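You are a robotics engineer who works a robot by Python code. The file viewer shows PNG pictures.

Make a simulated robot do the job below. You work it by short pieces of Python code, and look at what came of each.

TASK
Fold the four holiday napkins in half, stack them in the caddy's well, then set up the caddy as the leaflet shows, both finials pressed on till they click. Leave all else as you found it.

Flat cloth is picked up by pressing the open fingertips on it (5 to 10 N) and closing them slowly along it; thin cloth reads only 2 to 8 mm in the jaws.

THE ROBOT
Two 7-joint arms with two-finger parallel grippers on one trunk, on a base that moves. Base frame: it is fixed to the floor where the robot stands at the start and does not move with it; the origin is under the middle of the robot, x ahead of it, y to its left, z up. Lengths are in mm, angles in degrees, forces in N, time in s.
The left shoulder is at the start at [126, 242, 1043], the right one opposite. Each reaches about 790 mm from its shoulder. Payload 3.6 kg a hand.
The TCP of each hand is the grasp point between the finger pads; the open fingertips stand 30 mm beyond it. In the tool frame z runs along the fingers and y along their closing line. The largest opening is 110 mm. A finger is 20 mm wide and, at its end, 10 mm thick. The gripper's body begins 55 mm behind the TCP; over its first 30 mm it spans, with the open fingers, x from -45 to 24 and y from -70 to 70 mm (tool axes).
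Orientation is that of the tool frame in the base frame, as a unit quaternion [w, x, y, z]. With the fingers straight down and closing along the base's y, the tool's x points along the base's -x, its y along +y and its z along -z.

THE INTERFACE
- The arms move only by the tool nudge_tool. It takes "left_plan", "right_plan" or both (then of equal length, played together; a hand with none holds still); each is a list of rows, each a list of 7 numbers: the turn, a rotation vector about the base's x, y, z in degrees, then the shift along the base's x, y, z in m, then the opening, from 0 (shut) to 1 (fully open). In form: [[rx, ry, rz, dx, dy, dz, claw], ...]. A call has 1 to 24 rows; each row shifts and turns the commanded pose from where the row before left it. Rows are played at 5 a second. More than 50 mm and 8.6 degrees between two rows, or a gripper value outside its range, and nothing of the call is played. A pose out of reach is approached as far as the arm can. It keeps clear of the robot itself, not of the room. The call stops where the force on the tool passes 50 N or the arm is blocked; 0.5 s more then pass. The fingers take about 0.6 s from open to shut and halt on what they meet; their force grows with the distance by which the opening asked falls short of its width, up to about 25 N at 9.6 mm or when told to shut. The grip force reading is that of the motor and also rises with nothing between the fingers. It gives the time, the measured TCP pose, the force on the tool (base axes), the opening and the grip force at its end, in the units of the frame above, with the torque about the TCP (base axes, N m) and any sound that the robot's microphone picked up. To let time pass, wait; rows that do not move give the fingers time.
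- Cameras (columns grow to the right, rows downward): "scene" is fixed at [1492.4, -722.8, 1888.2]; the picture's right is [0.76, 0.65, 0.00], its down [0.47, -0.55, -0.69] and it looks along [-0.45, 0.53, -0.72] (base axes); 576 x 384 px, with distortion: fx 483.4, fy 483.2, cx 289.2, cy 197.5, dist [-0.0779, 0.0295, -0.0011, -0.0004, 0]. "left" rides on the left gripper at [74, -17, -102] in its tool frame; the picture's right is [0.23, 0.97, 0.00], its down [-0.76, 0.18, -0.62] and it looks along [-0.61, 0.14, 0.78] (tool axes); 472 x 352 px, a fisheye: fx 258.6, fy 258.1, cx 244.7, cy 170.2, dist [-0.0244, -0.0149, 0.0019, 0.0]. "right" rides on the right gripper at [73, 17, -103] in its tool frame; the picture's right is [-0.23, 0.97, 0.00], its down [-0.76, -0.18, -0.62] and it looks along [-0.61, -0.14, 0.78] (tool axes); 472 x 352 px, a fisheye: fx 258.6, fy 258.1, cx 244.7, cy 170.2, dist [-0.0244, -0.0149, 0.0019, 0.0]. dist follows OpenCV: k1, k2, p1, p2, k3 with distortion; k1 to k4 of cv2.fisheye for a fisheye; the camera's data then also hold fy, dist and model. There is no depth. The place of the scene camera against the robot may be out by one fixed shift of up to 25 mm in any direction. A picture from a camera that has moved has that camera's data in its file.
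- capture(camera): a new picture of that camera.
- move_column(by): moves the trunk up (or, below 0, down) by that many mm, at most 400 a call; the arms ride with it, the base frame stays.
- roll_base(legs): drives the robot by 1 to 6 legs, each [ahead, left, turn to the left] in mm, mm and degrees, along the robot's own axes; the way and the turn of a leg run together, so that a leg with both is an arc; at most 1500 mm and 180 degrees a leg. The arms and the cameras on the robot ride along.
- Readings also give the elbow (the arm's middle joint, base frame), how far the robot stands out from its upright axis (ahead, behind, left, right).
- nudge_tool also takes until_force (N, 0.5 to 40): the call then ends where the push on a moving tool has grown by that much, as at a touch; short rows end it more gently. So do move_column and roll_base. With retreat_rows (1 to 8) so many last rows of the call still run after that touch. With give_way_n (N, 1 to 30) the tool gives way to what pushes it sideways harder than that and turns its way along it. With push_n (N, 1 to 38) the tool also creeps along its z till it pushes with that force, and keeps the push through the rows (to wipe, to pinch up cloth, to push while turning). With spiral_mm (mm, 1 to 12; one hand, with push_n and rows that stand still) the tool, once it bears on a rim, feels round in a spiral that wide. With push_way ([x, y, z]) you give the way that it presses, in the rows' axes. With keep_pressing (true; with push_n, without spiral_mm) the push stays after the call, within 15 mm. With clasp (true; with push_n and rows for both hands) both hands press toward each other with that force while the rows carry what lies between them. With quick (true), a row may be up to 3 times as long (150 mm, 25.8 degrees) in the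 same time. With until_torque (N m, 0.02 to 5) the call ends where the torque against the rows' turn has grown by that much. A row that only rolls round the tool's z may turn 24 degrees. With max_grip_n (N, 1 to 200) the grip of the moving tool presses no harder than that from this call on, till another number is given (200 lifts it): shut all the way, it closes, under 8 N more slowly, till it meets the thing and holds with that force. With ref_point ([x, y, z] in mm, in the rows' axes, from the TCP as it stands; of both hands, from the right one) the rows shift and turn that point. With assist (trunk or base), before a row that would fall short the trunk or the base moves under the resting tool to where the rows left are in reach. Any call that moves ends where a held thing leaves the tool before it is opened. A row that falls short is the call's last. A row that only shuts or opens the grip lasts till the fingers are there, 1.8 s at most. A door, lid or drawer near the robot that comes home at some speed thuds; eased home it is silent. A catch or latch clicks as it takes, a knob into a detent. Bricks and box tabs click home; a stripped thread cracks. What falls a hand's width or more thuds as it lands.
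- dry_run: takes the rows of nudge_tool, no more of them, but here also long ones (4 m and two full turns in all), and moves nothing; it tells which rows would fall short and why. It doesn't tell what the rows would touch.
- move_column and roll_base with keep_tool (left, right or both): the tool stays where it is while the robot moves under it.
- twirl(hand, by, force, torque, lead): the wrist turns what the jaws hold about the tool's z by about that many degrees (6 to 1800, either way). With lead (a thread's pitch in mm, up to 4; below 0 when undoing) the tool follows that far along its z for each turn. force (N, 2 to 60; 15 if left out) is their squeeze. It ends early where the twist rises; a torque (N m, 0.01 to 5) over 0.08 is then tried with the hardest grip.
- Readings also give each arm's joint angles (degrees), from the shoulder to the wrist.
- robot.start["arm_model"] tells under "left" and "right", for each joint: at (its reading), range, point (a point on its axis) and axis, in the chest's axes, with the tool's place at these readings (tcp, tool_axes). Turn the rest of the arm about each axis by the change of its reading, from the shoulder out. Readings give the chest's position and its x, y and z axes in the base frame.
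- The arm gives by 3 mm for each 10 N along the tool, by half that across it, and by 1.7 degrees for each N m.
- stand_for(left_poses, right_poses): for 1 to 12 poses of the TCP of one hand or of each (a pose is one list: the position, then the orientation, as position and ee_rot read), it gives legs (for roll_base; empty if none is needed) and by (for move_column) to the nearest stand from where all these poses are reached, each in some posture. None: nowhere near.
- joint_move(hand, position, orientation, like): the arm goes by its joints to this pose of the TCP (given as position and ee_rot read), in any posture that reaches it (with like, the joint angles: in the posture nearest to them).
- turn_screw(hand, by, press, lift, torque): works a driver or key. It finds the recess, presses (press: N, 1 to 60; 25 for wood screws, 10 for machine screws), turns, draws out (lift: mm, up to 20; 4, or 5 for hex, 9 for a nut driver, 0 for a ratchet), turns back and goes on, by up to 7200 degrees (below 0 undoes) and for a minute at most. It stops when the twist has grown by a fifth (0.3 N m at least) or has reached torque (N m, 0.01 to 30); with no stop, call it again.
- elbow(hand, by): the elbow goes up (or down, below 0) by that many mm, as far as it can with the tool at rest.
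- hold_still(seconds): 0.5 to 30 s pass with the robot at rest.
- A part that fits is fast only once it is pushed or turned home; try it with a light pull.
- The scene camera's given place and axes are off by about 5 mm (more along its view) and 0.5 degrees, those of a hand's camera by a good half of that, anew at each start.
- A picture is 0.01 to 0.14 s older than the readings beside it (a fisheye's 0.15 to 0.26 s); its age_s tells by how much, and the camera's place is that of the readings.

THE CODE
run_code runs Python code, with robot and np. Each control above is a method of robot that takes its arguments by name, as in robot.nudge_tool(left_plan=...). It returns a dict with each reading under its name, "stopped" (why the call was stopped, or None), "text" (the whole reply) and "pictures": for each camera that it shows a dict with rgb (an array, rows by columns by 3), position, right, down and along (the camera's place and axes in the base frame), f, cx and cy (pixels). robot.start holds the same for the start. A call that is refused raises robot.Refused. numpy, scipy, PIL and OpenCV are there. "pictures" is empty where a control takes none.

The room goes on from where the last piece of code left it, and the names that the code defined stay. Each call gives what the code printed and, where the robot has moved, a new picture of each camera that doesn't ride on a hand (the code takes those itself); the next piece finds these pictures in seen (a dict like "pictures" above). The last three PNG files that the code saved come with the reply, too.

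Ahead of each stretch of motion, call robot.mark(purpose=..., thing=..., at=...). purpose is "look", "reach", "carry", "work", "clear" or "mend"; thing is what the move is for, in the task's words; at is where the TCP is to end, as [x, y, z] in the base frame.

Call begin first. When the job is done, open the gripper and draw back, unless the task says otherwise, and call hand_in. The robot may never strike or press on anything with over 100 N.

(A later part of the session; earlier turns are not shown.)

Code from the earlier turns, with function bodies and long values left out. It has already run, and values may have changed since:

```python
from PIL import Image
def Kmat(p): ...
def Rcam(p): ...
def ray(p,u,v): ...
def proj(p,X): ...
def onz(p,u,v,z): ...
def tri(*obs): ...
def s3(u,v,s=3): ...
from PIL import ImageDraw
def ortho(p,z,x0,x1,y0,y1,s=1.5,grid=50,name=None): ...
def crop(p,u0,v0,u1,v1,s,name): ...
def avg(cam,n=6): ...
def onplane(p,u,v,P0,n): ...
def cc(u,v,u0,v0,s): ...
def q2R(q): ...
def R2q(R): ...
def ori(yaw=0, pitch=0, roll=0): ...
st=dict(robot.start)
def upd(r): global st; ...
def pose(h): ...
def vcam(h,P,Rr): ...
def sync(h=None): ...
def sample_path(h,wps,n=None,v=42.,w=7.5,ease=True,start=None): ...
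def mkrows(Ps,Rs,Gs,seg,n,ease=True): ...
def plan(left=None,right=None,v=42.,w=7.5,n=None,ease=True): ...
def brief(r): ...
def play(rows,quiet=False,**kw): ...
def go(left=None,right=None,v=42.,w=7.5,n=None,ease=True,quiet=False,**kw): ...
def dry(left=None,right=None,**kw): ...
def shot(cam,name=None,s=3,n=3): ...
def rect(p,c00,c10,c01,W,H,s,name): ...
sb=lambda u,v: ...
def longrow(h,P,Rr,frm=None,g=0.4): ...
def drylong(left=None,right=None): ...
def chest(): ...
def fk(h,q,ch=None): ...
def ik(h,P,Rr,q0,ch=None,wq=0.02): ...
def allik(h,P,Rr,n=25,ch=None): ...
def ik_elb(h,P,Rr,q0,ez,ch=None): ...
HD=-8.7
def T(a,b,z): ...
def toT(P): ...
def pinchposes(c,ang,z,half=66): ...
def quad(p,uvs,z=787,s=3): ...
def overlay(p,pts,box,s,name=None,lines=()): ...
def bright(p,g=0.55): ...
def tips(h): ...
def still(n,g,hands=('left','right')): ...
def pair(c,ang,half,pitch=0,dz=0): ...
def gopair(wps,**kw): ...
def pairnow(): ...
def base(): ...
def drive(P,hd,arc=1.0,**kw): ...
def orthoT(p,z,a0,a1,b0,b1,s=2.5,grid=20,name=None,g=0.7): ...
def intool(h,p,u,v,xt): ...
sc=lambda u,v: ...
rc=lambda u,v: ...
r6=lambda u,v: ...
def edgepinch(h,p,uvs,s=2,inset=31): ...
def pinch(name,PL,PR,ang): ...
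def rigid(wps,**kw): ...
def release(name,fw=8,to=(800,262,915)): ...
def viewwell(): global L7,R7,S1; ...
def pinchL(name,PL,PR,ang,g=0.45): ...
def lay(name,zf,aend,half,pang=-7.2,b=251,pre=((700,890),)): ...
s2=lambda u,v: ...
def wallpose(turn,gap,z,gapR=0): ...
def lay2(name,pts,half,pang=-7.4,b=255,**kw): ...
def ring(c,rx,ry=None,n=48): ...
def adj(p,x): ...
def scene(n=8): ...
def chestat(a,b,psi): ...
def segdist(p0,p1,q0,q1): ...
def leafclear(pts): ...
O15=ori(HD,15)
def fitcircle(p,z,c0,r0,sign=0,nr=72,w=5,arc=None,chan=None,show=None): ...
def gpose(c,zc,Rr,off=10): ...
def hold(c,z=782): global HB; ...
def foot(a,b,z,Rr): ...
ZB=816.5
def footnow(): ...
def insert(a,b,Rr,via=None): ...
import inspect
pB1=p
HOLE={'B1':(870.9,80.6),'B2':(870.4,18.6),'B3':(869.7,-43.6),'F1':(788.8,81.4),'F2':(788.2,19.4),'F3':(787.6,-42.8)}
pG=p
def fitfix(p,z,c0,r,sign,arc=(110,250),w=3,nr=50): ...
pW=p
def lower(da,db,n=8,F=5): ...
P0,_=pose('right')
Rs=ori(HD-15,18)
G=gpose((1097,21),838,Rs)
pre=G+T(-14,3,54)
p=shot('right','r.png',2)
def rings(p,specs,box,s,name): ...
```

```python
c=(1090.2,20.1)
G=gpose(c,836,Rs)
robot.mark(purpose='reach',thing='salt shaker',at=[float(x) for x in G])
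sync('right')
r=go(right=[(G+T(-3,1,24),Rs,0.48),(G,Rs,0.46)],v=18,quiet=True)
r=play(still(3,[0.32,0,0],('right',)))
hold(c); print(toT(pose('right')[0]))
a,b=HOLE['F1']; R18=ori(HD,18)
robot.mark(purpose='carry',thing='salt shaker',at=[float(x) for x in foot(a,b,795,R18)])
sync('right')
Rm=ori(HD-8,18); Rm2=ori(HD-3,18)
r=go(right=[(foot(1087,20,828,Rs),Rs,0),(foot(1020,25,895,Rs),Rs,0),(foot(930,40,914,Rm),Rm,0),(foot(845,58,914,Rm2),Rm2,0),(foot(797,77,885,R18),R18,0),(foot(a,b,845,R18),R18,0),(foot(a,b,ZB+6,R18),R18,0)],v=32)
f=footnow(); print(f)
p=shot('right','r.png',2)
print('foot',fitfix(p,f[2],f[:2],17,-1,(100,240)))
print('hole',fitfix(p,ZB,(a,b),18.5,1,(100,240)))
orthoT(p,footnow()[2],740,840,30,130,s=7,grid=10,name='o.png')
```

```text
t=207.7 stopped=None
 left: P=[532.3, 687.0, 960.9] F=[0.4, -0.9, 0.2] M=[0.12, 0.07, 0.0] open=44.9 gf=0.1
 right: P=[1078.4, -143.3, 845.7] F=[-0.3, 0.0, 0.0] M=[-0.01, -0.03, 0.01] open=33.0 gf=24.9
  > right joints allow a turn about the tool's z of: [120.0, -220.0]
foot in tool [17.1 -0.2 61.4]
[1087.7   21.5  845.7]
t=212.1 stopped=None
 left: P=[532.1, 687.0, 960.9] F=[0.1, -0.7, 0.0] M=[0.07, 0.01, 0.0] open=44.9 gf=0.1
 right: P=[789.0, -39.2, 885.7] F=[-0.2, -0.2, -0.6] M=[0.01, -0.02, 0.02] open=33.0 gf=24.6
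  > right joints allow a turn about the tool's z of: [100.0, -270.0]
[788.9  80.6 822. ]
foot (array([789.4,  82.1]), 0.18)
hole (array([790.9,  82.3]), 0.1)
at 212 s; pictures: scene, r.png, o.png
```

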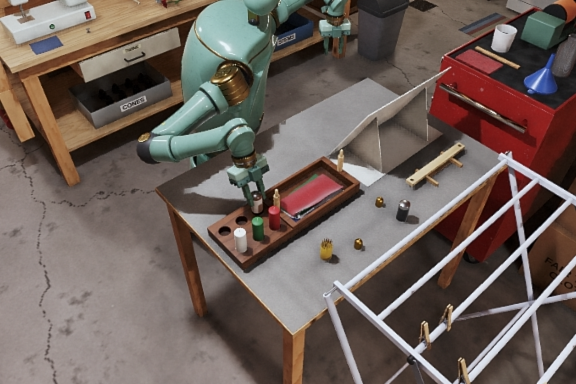

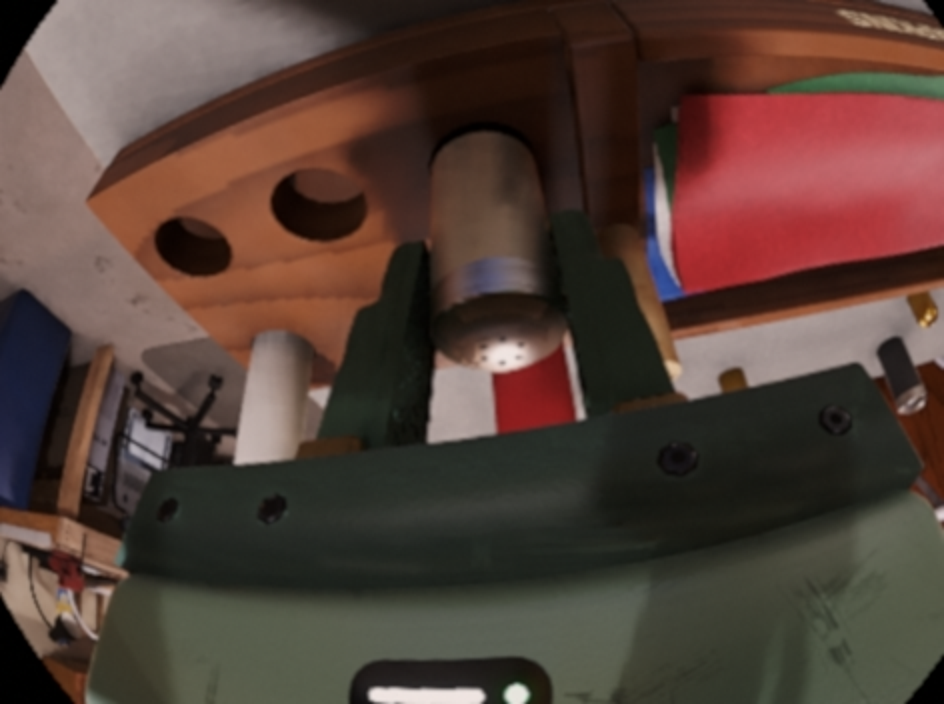

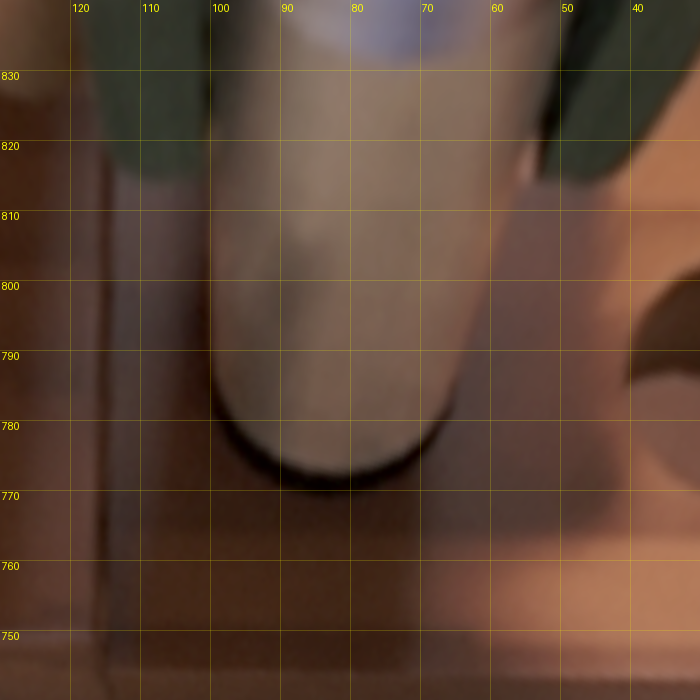

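```python
print('F2',fitcircle(p,ZB,HOLE['F2'],18.5,1)); print('F3',fitcircle(p,ZB,HOLE['F3'],18.5,1))
r=lower(1.3,0.2,7)
p=shot('right','r.png',2)
print('F2',fitcircle(p,ZB,HOLE['F2'],18.5,1)); print('F3',fitcircle(p,ZB,HOLE['F3'],18.5,1))
```

```text
F2 (array([789.9,  20.1]), np.float64(18.207598450257112), np.float64(0.19230827211179047))
F3 (array([789.1, -41.8]), np.float64(18.185966077166587), np.float64(0.2521611622806938))
t=214.3 stopped=stopped in row 9 (right hand): the force on the tool changed by as much as was asked; the commanded pose now lies on the row's line, as far along as the tool got
 left: P=[531.8, 687.2, 960.9] F=[0.3, -0.7, 0.3] M=[0.08, 0.04, 0.0] open=44.9 gf=0.0
 right: P=[790.8, -39.0, 858.1] F=[-0.2, -0.4, 1.4] M=[-0.02, -0.04, 0.01] open=33.0 gf=24.9
  > right joints allow a turn about the tool's z of: [100.0, -270.0]
  > stopped in row 9 (right hand): the force on the tool changed by as much as was asked; the commanded pose now lies on the row's line, as far along as the tool got
foot [790.7  81.1 794.4]
F2 (array([789.7,  20. ]), np.float64(18.318968530753978), np.float64(0.19827313900369403))
F3 (array([788.8, -42.3]), np.float64(18.179316035436916), np.float64(0.3109385685967146))
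at 214 s; pictures: scene, r.png
```

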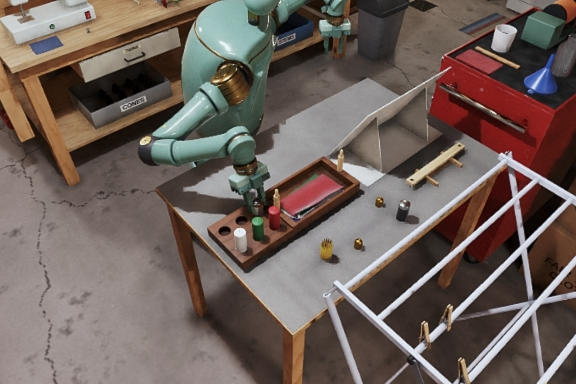

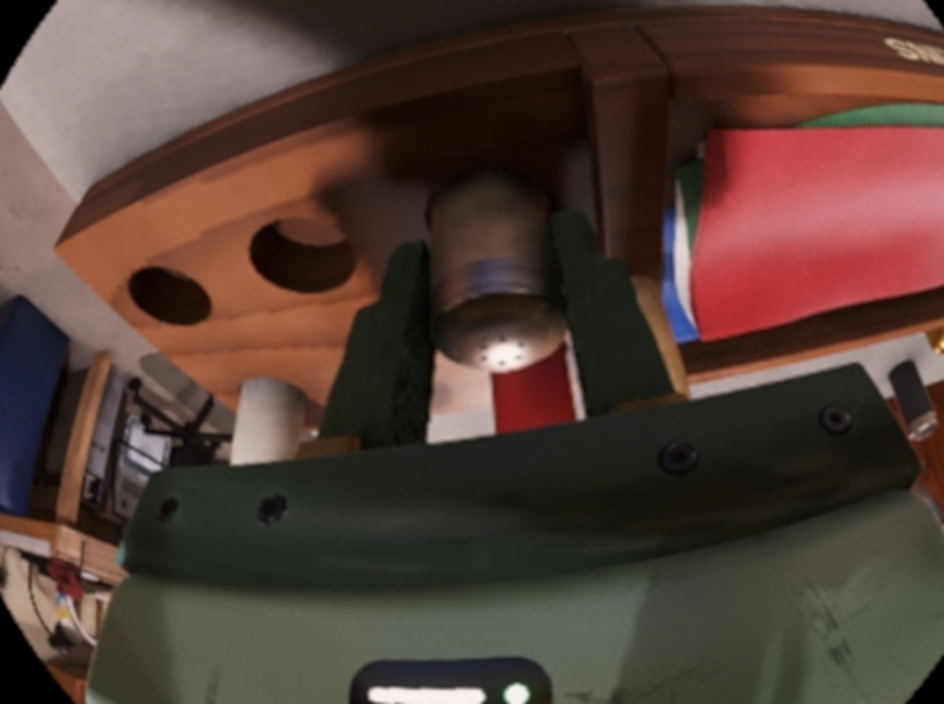

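```python
sync('right'); P0,_=pose('right')
Rp=ori(HD+12,18)
G=gpose((1081.5,416),836,Rp); pre=G+T(-12,-3,54)
print(drylong(None,[(P0+T(0,0,100),R18),(pre,Rp),(G,Rp),(G+T(0,0,100),Rp)]))
print({k:v for k,v in st.items() if 'right' in k or 'chest' in k})
```

```text
every row is in reach
{'right_position': [790.8, -39.0, 858.1], 'right_ee_rot': [0.159, 0.075, 0.984, -0.01], 'right_ft_force': [-0.2, -0.4, 1.4], 'right_moment': [-0.02, -0.04, 0.01], 'right_opening': 33.0, 'right_gripper_force': 24.9, 'right_joint angles': [133.2, 134.7, -100.9, 136.4, 109.8, -115.1, 76.0], 'right_elbow': [481.8, -149.1, 950.9], 'chest position': [385.2, 350.8, 1048.8], 'chest axes': [[0.835, 0.4628, -0.2975], [-0.4848, 0.8746, -0.0002], [0.2601, 0.1444, 0.9547]], "right joints allow a turn about the tool's z of": [100.0, -270.0], 'right_mean force': [-0.15, -0.17, 0.08], 'stopped in row 4 (right hand)': "the force on the tool changed by as much as was asked; the commanded pose now lies on the row's line, as far along as the tool got", 'stopped in row 9 (right hand)': "the force on the tool changed by as much as was asked; the commanded pose now lies on the row's line, as far along as the tool got", 'stopped in row 8 (right hand)': "the force on the tool changed by as much as was asked; the commanded pose now lies on the row's line, as far along as the tool got"}
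at 214 s; pictures: scene
```

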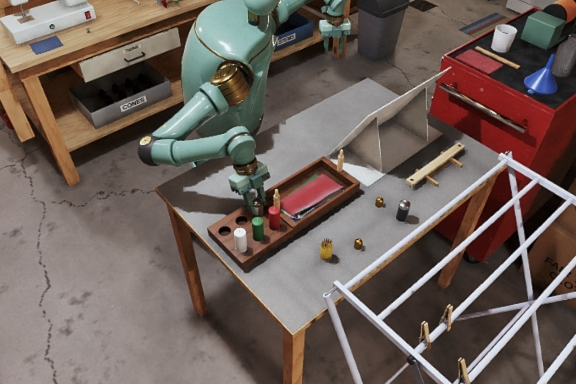

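```python
q0=np.array(st['right_joint angles'])
for ez in (900,950,1000,1050):
    q,e=ik_elb('right',G,Rp,q0,ez); P_,T_,pts=fk('right',q)
    print(ez,e,np.round(q),toT(pts[3]).round(),toT(pts[5]).round(),leafclear(pts))
```

```text
900 0.1 [  84.   38.  -39.   54.   80. -110.   63.] [793. 237. 963.] [1021.  403. 1026.] [200, 117]
950 0.1 [  85.   39.  -43.   54.   82. -108.   63.] [794. 233. 968.] [1021.  403. 1026.] [204, 118]
1000 0.0 [ 95.  44. -67.  54.  94. -97.  64.] [ 801.  217. 1003.] [1021.  403. 1026.] [223, 120]
1050 0.0 [ 110.   45. -100.   54.  109.  -83.   61.] [ 803.  214. 1050.] [1021.  403. 1026.] [232, 119]
at 214 s; pictures: none, as the robot has not moved
```

```python
robot.mark(purpose='clear',thing='salt shaker',at=[float(x) for x in P0+T(0,0,60)])
r=play(still(2,[0.39,0.39],('right',)),quiet=True)
robot.mark(purpose='reach',thing='pepper shaker',at=[float(x) for x in pre])
r=go(right=[(P0+T(0,0,55),R18,0.39),(P0+T(10,15,104),R18,0.42),(T(880,175,968),ori(HD+4,18),0.48),(pre+T(-45,-55,28),ori(HD+10,18),0.5),(pre,Rp,0.5)],v=38)
p=shot('right','r.png',2); pP=p
print('foot',fitfix(p,782,(1081.5,416),17,0,(120,260),w=5))
cP=fitfix(p,782,(1081.5,416),17,0,(120,260),w=5)[0]
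rings(p,[(*cP,782,17),(*cP,837,17),(*cP,852,1)],(190,15,300,135),6,'o.png')
```

```text
t=218.8 stopped=None
 left: P=[532.3, 687.1, 960.9] F=[0.8, -1.0, 0.0] M=[0.12, 0.11, -0.01] open=44.9 gf=0.0
 right: P=[1116.2, 246.2, 899.0] F=[-0.6, 0.1, -0.1] M=[-0.03, -0.08, 0.01] open=56.0 gf=0.0
  > right joints allow a turn about the tool's z of: [100.0, -240.0]
foot (array([1081.5,  412.3]), 0.25)
at 219 s; pictures: scene, r.png, o.png
```

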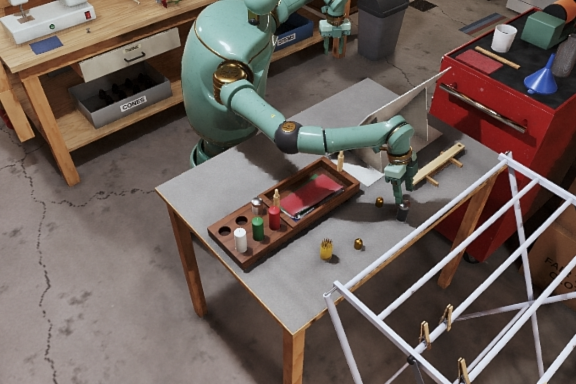

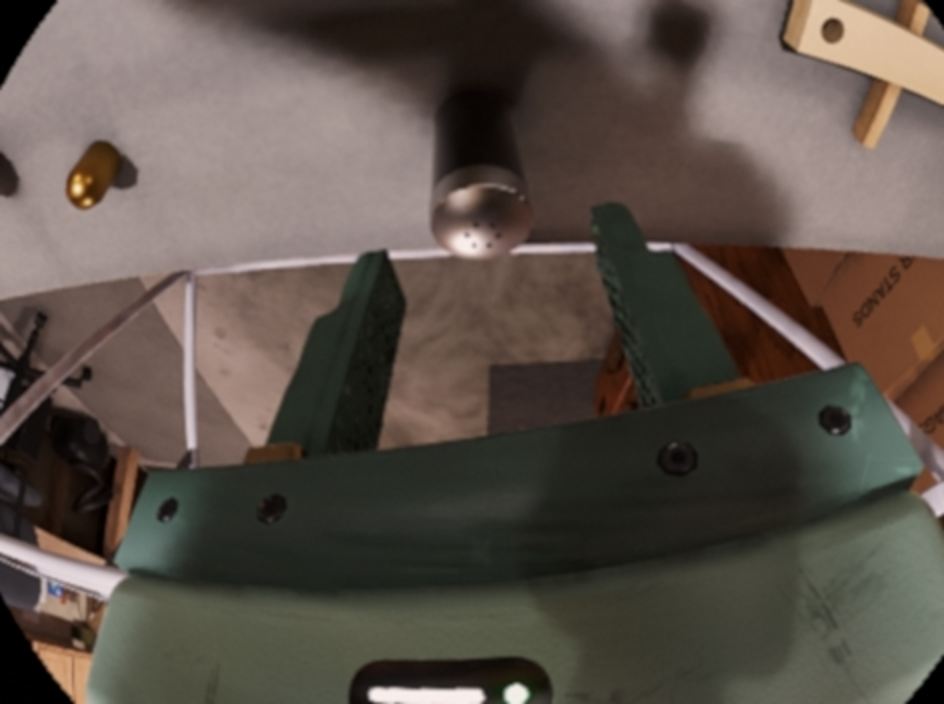

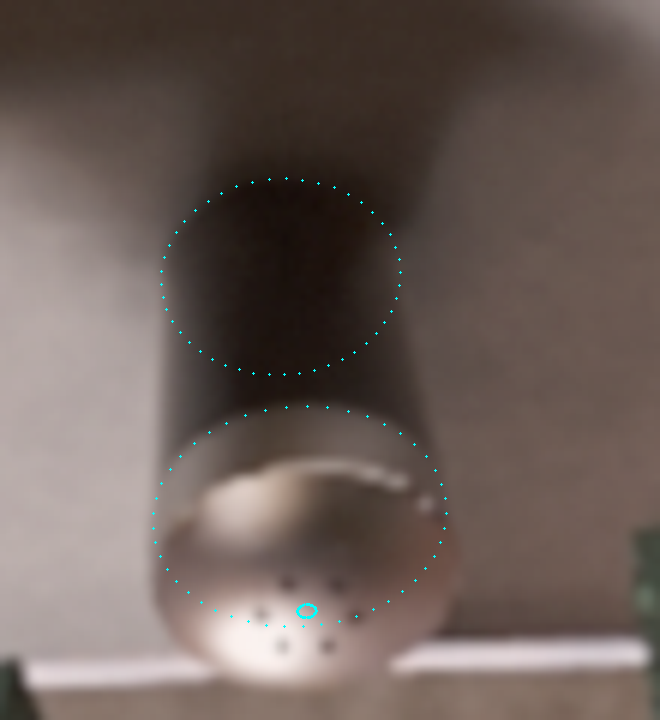

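```python
h0=toT(onz(pP,416,15,808)) if 'u' in inspect.signature(onz).parameters else None
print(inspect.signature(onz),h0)
c=(1081.8,412.5)
G=gpose(c,836,Rp)
robot.mark(purpose='reach',thing='pepper shaker',at=[float(x) for x in G])
sync('right')
r=go(right=[(G+T(-3,-1,24),Rp,0.48),(G,Rp,0.46)],v=18,quiet=True)
r=play(still(3,[0.32,0,0],('right',)))
hold(c); print(toT(pose('right')[0]))
a,b=789.8,19.4
robot.mark(purpose='carry',thing='pepper shaker',at=[float(x) for x in foot(a,b,795,R18)])
sync('right')
Rm=ori(HD+7,18); Rm2=ori(HD+2,18)
r=go(right=[(foot(1078,409,828,Rp),Rp,0),(foot(1015,330,895,Rp),Rp,0),(foot(905,180,932,Rm),Rm,0),(foot(830,75,930,Rm2),Rm2,0),(foot(794,24,890,R18),R18,0),(foot(a,b,848,R18),R18,0),(foot(a,b,ZB+6,R18),R18,0)],v=36)
f=footnow(); print(f)
p=shot('right','r.png',2)
print('foot',fitfix(p,f[2],f[:2],17,0,(100,240),w=2))
print('hole',fitfix(p,ZB,(a,b),18.4,1,(100,240)))
orthoT(p,footnow()[2],740,840,-30,70,s=7,grid=10,name='o.png',g=0.5)
```

```text
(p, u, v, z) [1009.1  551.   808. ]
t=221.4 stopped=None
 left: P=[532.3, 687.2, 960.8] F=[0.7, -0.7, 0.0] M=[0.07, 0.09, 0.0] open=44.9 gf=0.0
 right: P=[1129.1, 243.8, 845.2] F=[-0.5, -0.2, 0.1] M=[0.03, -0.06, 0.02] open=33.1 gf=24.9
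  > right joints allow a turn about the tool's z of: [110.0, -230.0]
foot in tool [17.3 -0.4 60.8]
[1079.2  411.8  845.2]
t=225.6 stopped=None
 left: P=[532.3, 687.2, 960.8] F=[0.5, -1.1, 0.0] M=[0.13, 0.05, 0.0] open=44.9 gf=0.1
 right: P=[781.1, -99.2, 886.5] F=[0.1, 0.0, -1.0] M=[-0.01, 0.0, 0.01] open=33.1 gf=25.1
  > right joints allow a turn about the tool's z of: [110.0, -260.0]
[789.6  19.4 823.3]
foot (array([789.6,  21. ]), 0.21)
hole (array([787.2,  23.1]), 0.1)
at 226 s; pictures: scene, r.png, o.png
```

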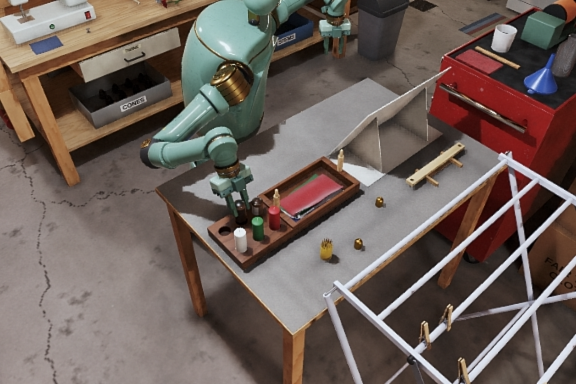

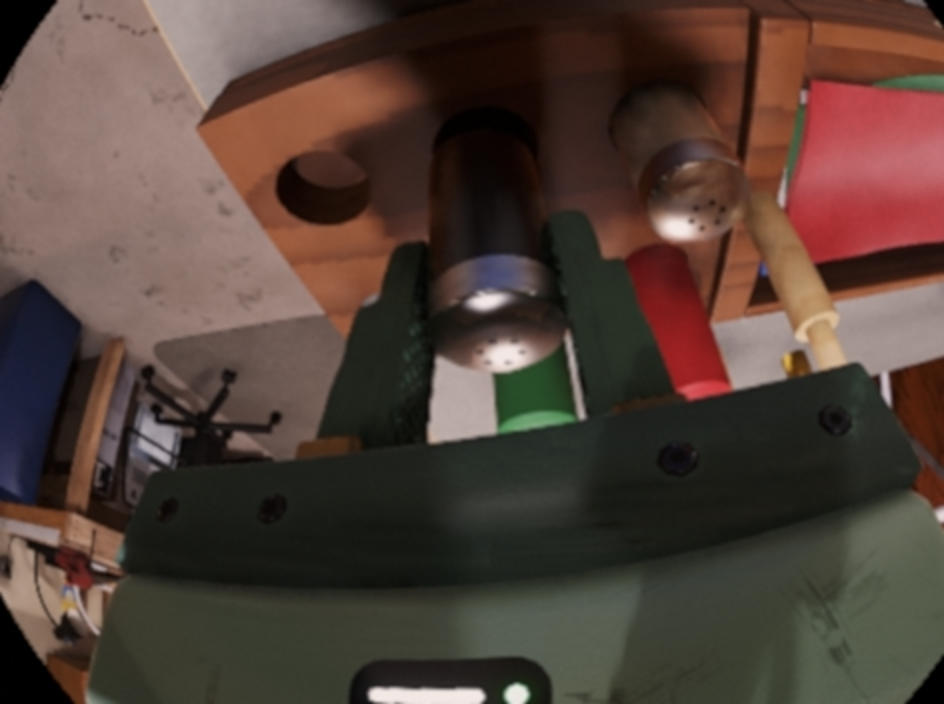

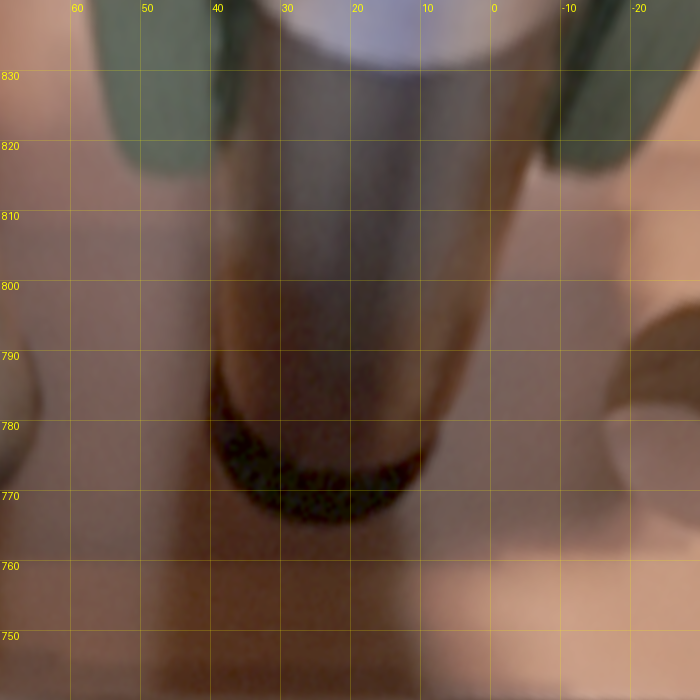

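```python
print('F3',fitcircle(p,ZB,HOLE['F3'],18.5,1))
print(p.get('age_s'))
p2=shot('right',None)
print('F3',fitcircle(p2,ZB,HOLE['F3'],18.5,1))
print('foot',fitfix(p2,f[2],f[:2],17,0,(100,240),w=2))
print('hole',fitfix(p2,ZB,(a,b),18.4,1,(100,240)))
print(st['right_joint angles'],st['right_elbow'],st['chest position'])
```

```text
F3 (array([785.4, -36.6]), np.float64(17.736715987554035), np.float64(0.19674084950800647))
0.19
F3 (array([785.4, -36.5]), np.float64(17.741158655785952), np.float64(0.14523405865508388))
foot (array([789.5,  21. ]), 0.18)
hole (array([787.1,  23. ]), 0.2)
[139.2, 138.1, -92.5, 128.5, 120.8, -129.4, 70.0] [473.0, -140.1, 929.0] [385.9, 350.6, 1048.7]
at 226 s; pictures: none, as the robot has not moved
```

```python
for z in (816.5,815,813.5,812,810.5):
    c3,r3,_=fitcircle(p2,z,(786,-38),18,1); c2,e=fitfix(p2,z,(788,22),18.3,1,(100,240))
    print(z,c3.round(1),round(r3,2),c2.round(1),round(np.linalg.norm(c3-c2),1))
for z in (816.5,815,813.5):
    c3,r3,_=fitcircle(pB1,z,(788,-43),18.4,1); c2,r2,e=fitcircle(pB1,z,(788,19),18.4,1)
    print('B1 view',z,c3.round(1),round(r3,2),c2.round(1),round(r2,2),round(np.linalg.norm(c3-c2),1))
```

```text
816.5 [785.3 -36.6] 17.74 [787.   23.1] 59.6
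815 [786.4 -37.4] 17.94 [787.9  23. ] 60.5
813.5 [787.4 -38.1] 18.07 [788.7  22.9] 61.0
812 [788.5 -38.9] 18.33 [789.5  22.8] 61.7
810.5 [789.5 -39.7] 18.47 [790.3  22.6] 62.3
B1 view 816.5 [787.6 -43.3] 18.46 [788.2  19.4] 18.58 62.7
B1 view 815 [787.7 -44.8] 18.66 [788.4  18.6] 18.78 63.4
B1 view 813.5 [787.9 -46.2] 18.88 [788.5  17.8] 19.01 64.0
at 226 s; pictures: none, as the robot has not moved
```

```python
d=T(0,1.7,0)/1000
r=play({'right':[[0,0,0,d[0],d[1],-0.004,0],[0,0,0,0,0,-0.003,0]]},until_force=4)
f=footnow(); print(f)
p=shot('right',None)
def planez(p,c,r0):
    best=None
    for z in np.arange(808,821,1.0):
        c3,r3,_=fitcircle(p,z,c,r0,1)
        if best is None or abs(r3-r0)<best[0]: best=(abs(r3-r0),z,c3)
    return best
bz=planez(p,(788,-39),18.3); print(bz)
print('foot',fitfix(p,f[2],f[:2],17,0,(100,240),w=2))
print('hole',fitfix(p,bz[1],(789,22),18.3,1,(100,240)))
orthoT(p,f[2],740,840,-30,70,s=7,grid=10,name='o.png',g=0.5)
```

```text
t=226.3 stopped=None
 left: P=[532.1, 687.0, 960.9] F=[0.6, -1.2, -0.1] M=[0.14, 0.07, 0.0] open=44.9 gf=0.1
 right: P=[781.8, -98.2, 879.1] F=[-0.2, -0.1, -0.7] M=[0.0, -0.02, 0.01] open=33.1 gf=24.5
  > right joints allow a turn about the tool's z of: [110.0, -260.0]
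[790.1  20.5 815.9]
(np.float64(0.052408056384869894), np.float64(815.0), array([789.3, -40.1]))
foot (array([788. ,  21.8]), 0.31)
hole (array([790. ,  21.9]), 0.15)
at 226 s; pictures: scene, o.png
```

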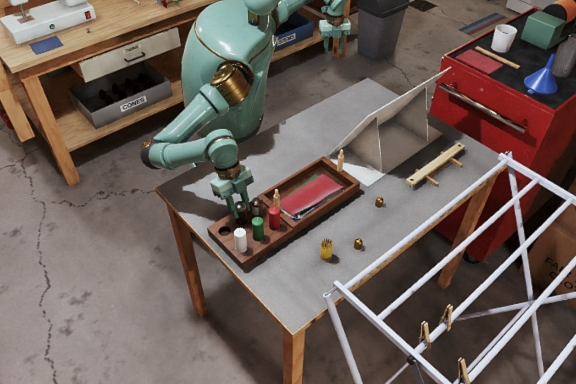

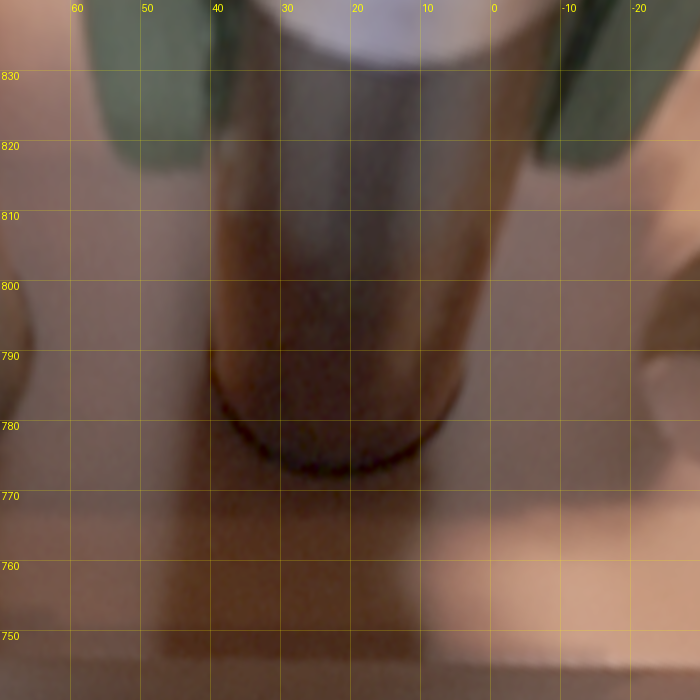

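```python
r=play({'right':[[0,0,0,0,0,-0.005,0]]*7},until_force=5); print(footnow())
p=shot('right','r.png',2)
sync('right'); P0,_=pose('right')
print('tooth',fitfix(pW,782,(1028,135),17,0,(150,290),w=6),fitfix(pG,782,(1028,135),17,0,(60,180),w=6))
cT=fitfix(pW,782,(1028,135),17,0,(150,290),w=6)[0]
rings(pW,[(*cT,782,17),(*cT,832,17),(*cT,852,17)],(360,60,450,150),8,'o.png')
```

```text
t=227.3 stopped=stopped in row 2 (right hand): the force on the tool changed by as much as was asked; the commanded pose now lies on the row's line, as far along as the tool got
 left: P=[532.2, 687.0, 960.9] F=[0.7, -1.1, 0.0] M=[0.13, 0.09, 0.0] open=44.9 gf=0.0
 right: P=[781.3, -98.5, 877.8] F=[-0.4, -0.1, -0.6] M=[-0.01, -0.08, 0.01] open=33.1 gf=25.0
  > right joints allow a turn about the tool's z of: [110.0, -260.0]
  > stopped in row 2 (right hand): the force on the tool changed by as much as was asked; the commanded pose now lies on the row's line, as far along as the tool got
[789.7  20.2 814.6]
tooth (array([1028.7,  136.8]), 0.42) (array([1030.3,  135.8]), 0.54)
at 227 s; pictures: scene, r.png, o.png
```

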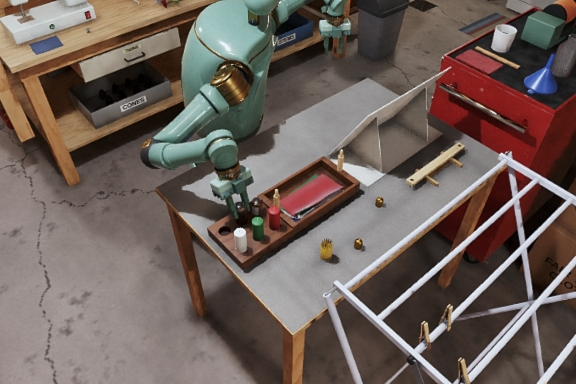

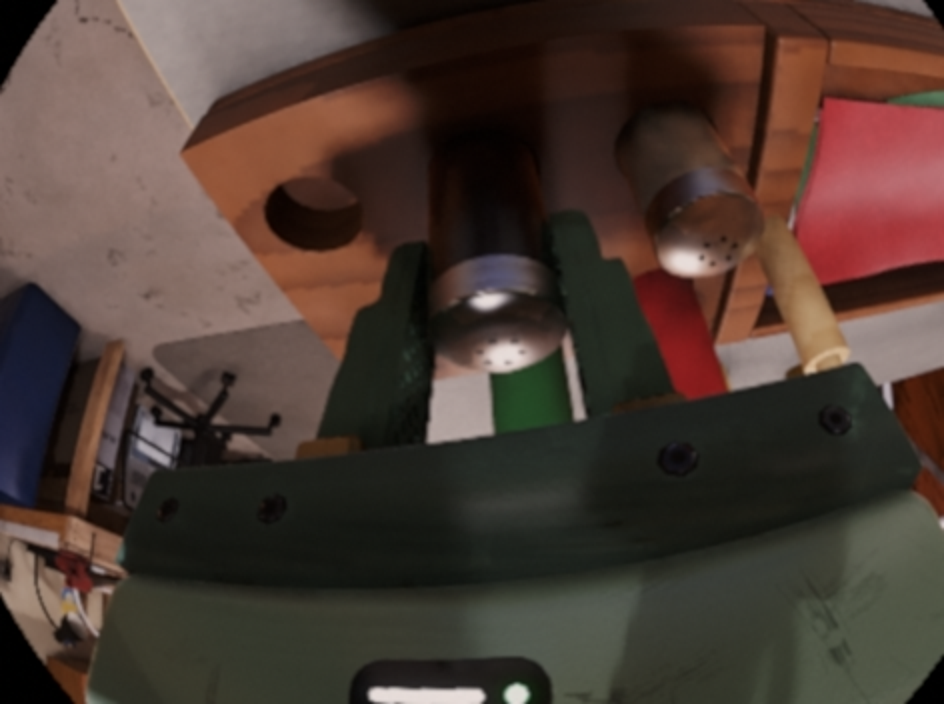

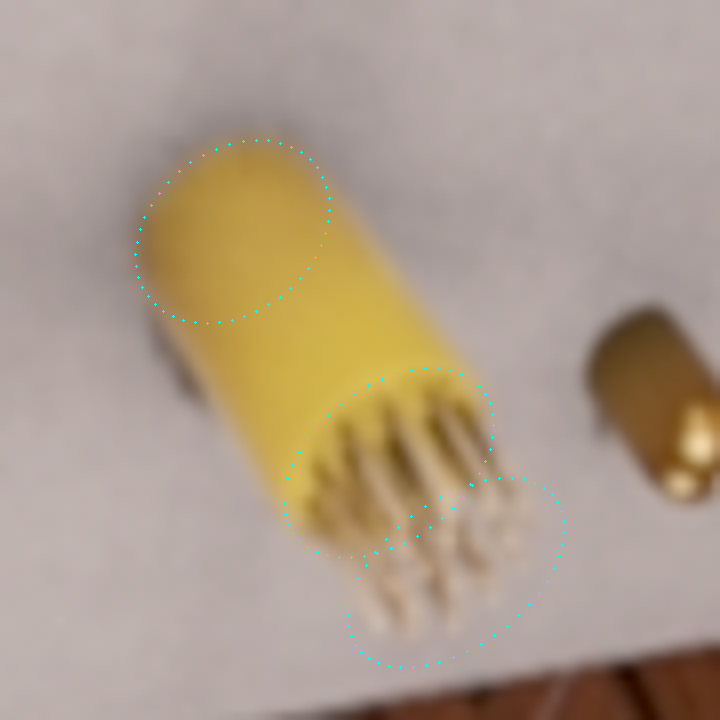

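```python
p=shot('right',None,n=8)
f=footnow()
orthoT(p,f[2],760,820,-10,55,s=12,grid=5,name='o.png',g=0.45)
print(planez(p,(788,-39),18.3))
print('hole',fitfix(p,814.6,(789,22),18.3,1,(100,240)))
```

```text
(np.float64(0.0644880441159259), np.float64(815.0), array([790.3, -40.8]))
hole (array([790.7,  22.2]), 0.31)
at 227 s; pictures: o.png
```

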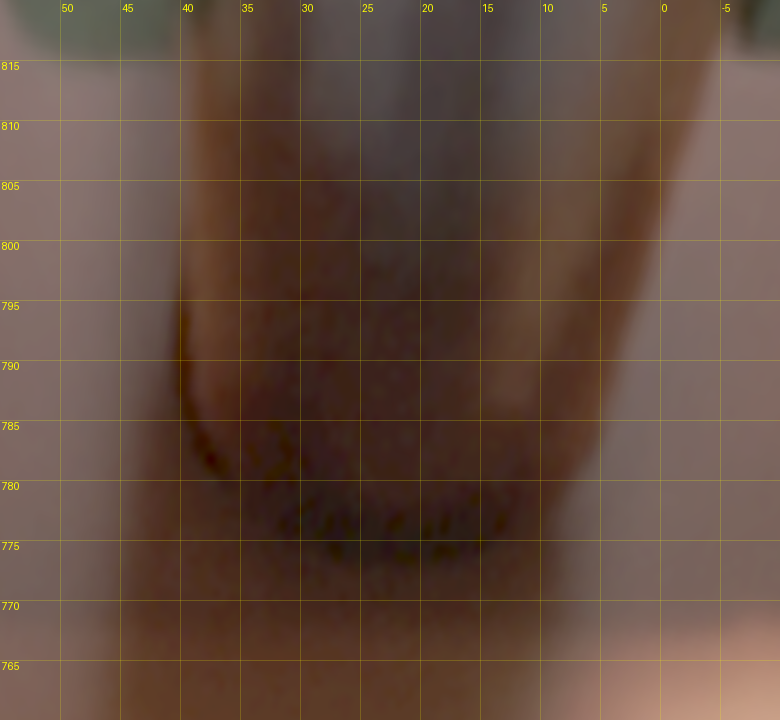

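```python
sync('right')
d=T(1.3,0.7,0)/1000
r=play({'right':[[0,0,0,d[0],d[1],0.0005,0],[0,0,0,0,0,0,0]]+[[0,0,0,0,0,-0.005,0]]*7},until_force=5)
print('foot',footnow())
p=shot('right','r.png',2)
```

```text
t=229.5 stopped=stopped in row 8 (right hand): the force on the tool changed by as much as was asked; the commanded pose now lies on the row's line, as far along as the tool got
 left: P=[531.9, 687.2, 960.9] F=[0.5, -0.6, -0.1] M=[0.06, 0.07, 0.0] open=44.9 gf=0.0
 right: P=[783.2, -97.3, 856.4] F=[0.2, -0.5, 1.5] M=[-0.01, -0.1, 0.0] open=33.0 gf=25.1
  > right joints allow a turn about the tool's z of: [110.0, -260.0]
  > stopped in row 8 (right hand): the force on the tool changed by as much as was asked; the commanded pose now lies on the row's line, as far along as the tool got
foot [791.5  21.6 793.2]
at 229 s; pictures: scene, r.png
```

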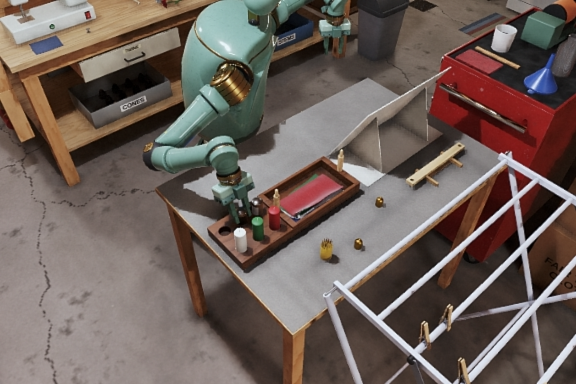

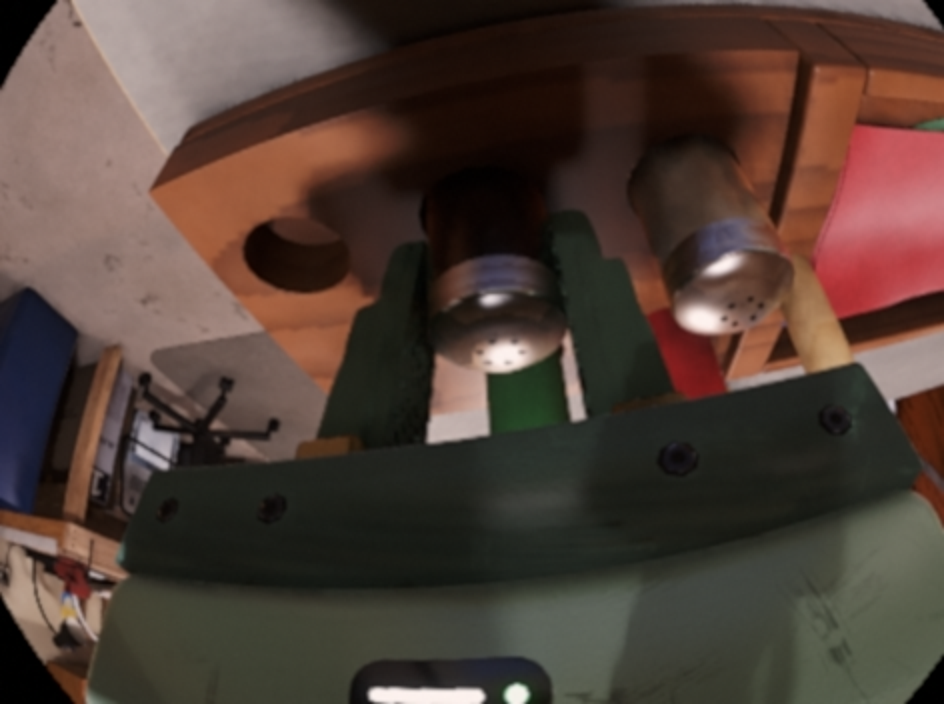

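```python
print('F3',planez(p,(789,-40),18.3))
sync('right'); P0,_=pose('right')
G=gpose((1029,136),822.5,R18,20); pre=G+T(-12,0,58)
print(toT(G))
robot.mark(purpose='clear',thing='pepper shaker',at=[float(x) for x in P0+T(0,0,60)])
r=play(still(2,[0.39,0.39],('right',)),quiet=True)
robot.mark(purpose='reach',thing='toothpick holder',at=[float(x) for x in pre])
r=go(right=[(P0+T(0,0,52),R18,0.39),(P0+T(18,8,88),R18,0.42),(T(885,68,950),R18,0.48),(pre+T(-35,-18,26),R18,0.5),(pre,R18,0.5)],v=35)
p=shot('right','r.png',2); pT=p
cT,e=fitfix(p,782,(1029,136),17,0,(110,250),w=5); print(cT,e)
rings(p,[(*cT,782,17),(*cT,832,17),(*cT,850,15)],(190,15,300,135),6,'o.png')
```

```text
F3 (np.float64(0.07338451627809306), np.float64(808.0), array([791.7, -42.8]))
[1022.8  136.   841.5]
t=232.8 stopped=None
 left: P=[532.2, 687.0, 960.9] F=[1.0, -0.6, -0.2] M=[0.08, 0.13, -0.01] open=44.9 gf=0.0
 right: P=[1019.7, -19.0, 898.9] F=[-0.3, 0.2, 0.2] M=[-0.04, -0.04, 0.01] open=54.0 gf=0.0
  > right joints allow a turn about the tool's z of: [100.0, -230.0]
[1029.7  136. ] 0.21
at 233 s; pictures: scene, r.png, o.png
```

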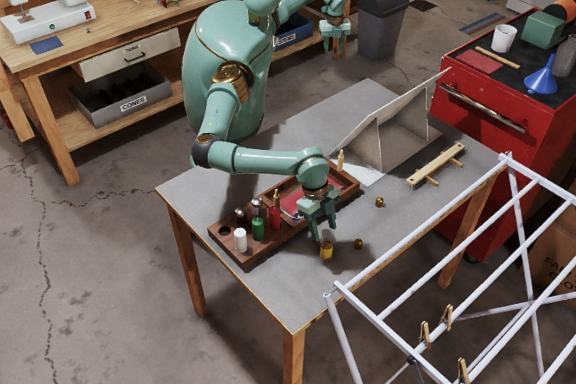

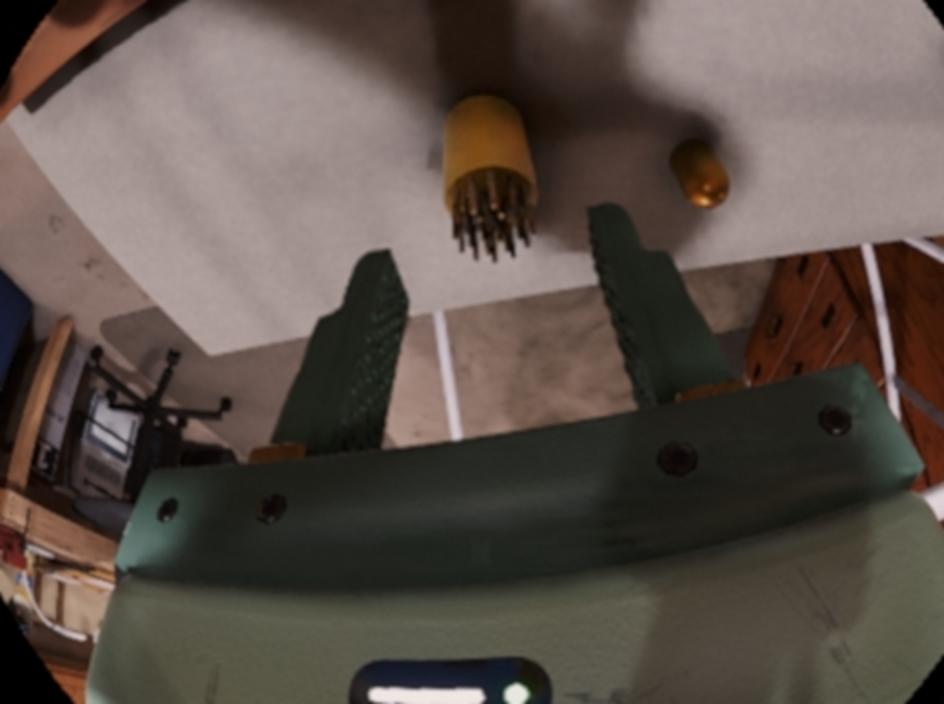

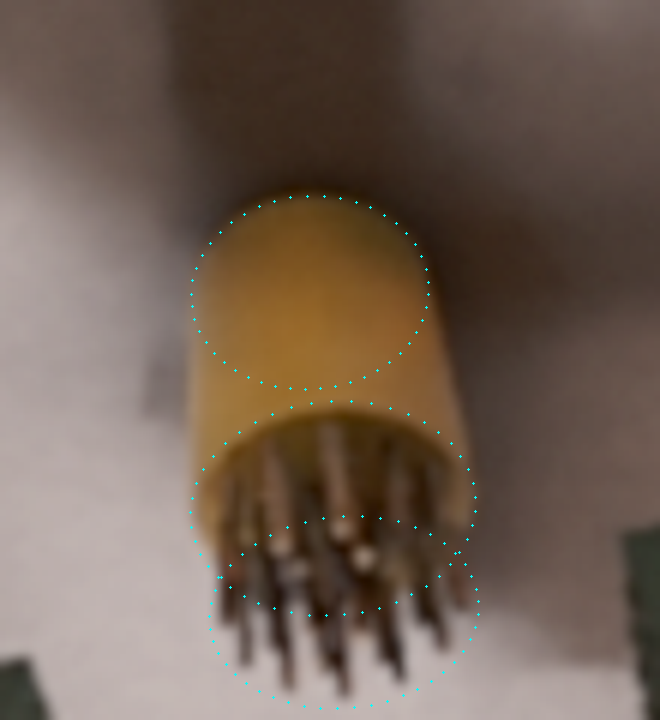

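```python
c=(1029.8,135.8)
G=gpose(c,822.5,R18,20)
robot.mark(purpose='reach',thing='toothpick holder',at=[float(x) for x in G])
sync('right')
r=go(right=[(G+T(-3,0,26),R18,0.48),(G,R18,0.46)],v=18,quiet=True)
r=play(still(3,[0.32,0,0],('right',)))
hold(c); print(toT(pose('right')[0]))
a,b=789.8,-40.5
dr=drylong(None,[(foot(1020,130,880,R18),R18),(foot(a,b,910,R18),R18),(foot(a,b,793,R18),R18)]); print(dr)
if 'every row' in dr:
    robot.mark(purpose='carry',thing='toothpick holder',at=[float(x) for x in foot(a,b,795,R18)])
    sync('right')
    r=go(right=[(foot(1027,134,826,R18),R18,0),(foot(985,98,892,R18),R18,0),(foot(915,42,917,R18),R18,0),(foot(835,-14,915,R18),R18,0),(foot(795,-38,882,R18),R18,0),(foot(a,b,846,R18),R18,0),(foot(a,b,ZB+4,R18),R18,0)],v=28)
    f=footnow(); print(f)
    p=shot('right','r.png',2)
    print('foot',fitfix(p,f[2],f[:2],17,-1,(100,240),w=3))
    for z in (816.5,814,812): print('hole',z,fitfix(p,z,(a,b),18.3,1,(100,240)))
    orthoT(p,footnow()[2],740,840,-90,10,s=7,grid=10,name='o.png',g=0.6)
```

```text
t=235.6 stopped=None
 left: P=[532.2, 687.1, 960.8] F=[0.9, -0.7, -0.2] M=[0.09, 0.12, -0.01] open=44.9 gf=0.0
 right: P=[1032.4, -20.3, 841.7] F=[-0.4, -0.2, -0.1] M=[0.01, -0.05, 0.02] open=32.7 gf=25.1
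  > right joints allow a turn about the tool's z of: [110.0, -230.0]
foot in tool [12.5 -0.4 58.7]
[1023.6  136.1  841.7]
every row is in reach
t=239.5 stopped=None
 left: P=[532.0, 687.1, 961.1] F=[0.7, -1.2, 0.1] M=[0.16, 0.1, 0.0] open=44.9 gf=0.0
 right: P=[768.5, -158.3, 880.2] F=[-0.2, 0.3, -0.1] M=[-0.05, 0.0, 0.0] open=32.7 gf=24.8
  > right joints allow a turn about the tool's z of: [130.0, -250.0]
[789.9 -40.5 820.5]
foot (array([790.1, -39.2]), 0.12)
hole 816.5 (array([788.6, -39. ]), 0.11)
hole 814 (array([790.1, -39.2]), 0.12)
hole 812 (array([791.3, -39.4]), 0.18)
at 239 s; pictures: scene, r.png, o.png
```

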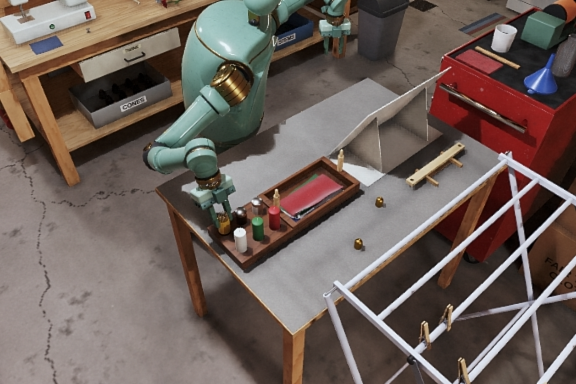

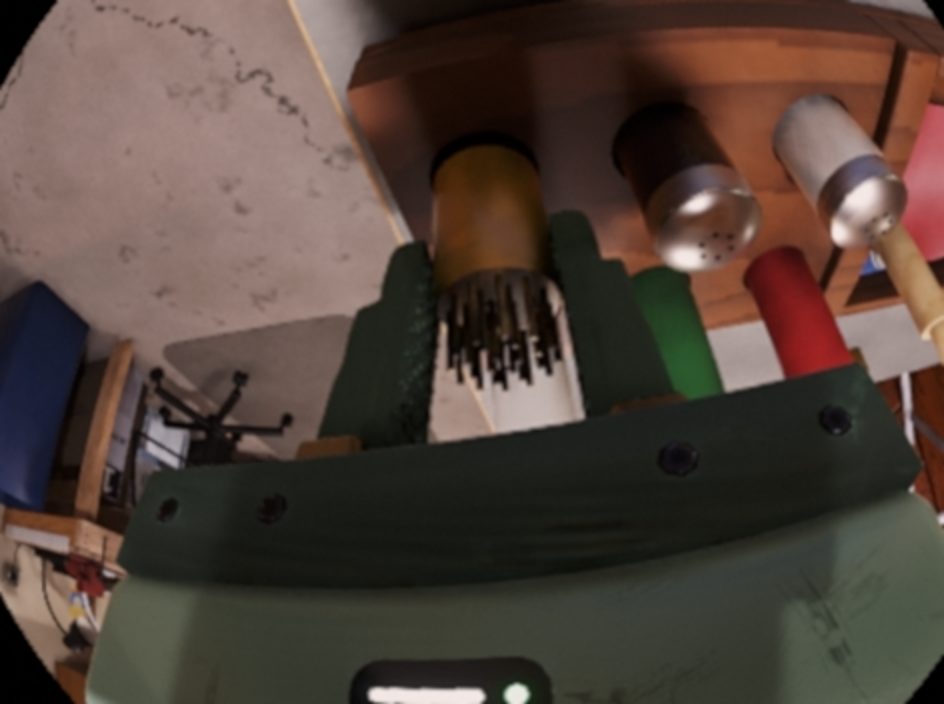

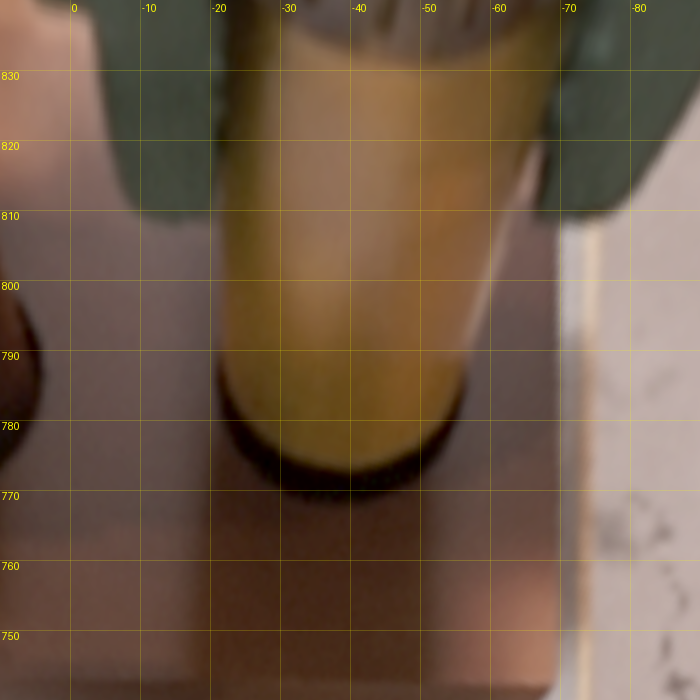

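```python
r=lower(0.2,0.0,7)
p=shot('right','r.png',2)
```

```text
t=241.7 stopped=stopped in row 9 (right hand): the force on the tool changed by as much as was asked; the commanded pose now lies on the row's line, as far along as the tool got
 left: P=[531.9, 687.2, 960.8] F=[0.6, -0.8, -0.5] M=[0.1, 0.08, -0.02] open=44.9 gf=0.1
 right: P=[768.7, -158.2, 853.7] F=[-0.3, -0.7, 2.1] M=[0.01, -0.02, 0.01] open=32.7 gf=25.0
  > right joints allow a turn about the tool's z of: [130.0, -240.0]
  > stopped in row 9 (right hand): the force on the tool changed by as much as was asked; the commanded pose now lies on the row's line, as far along as the tool got
foot [790.1 -40.5 794. ]
at 242 s; pictures: scene, r.png
```

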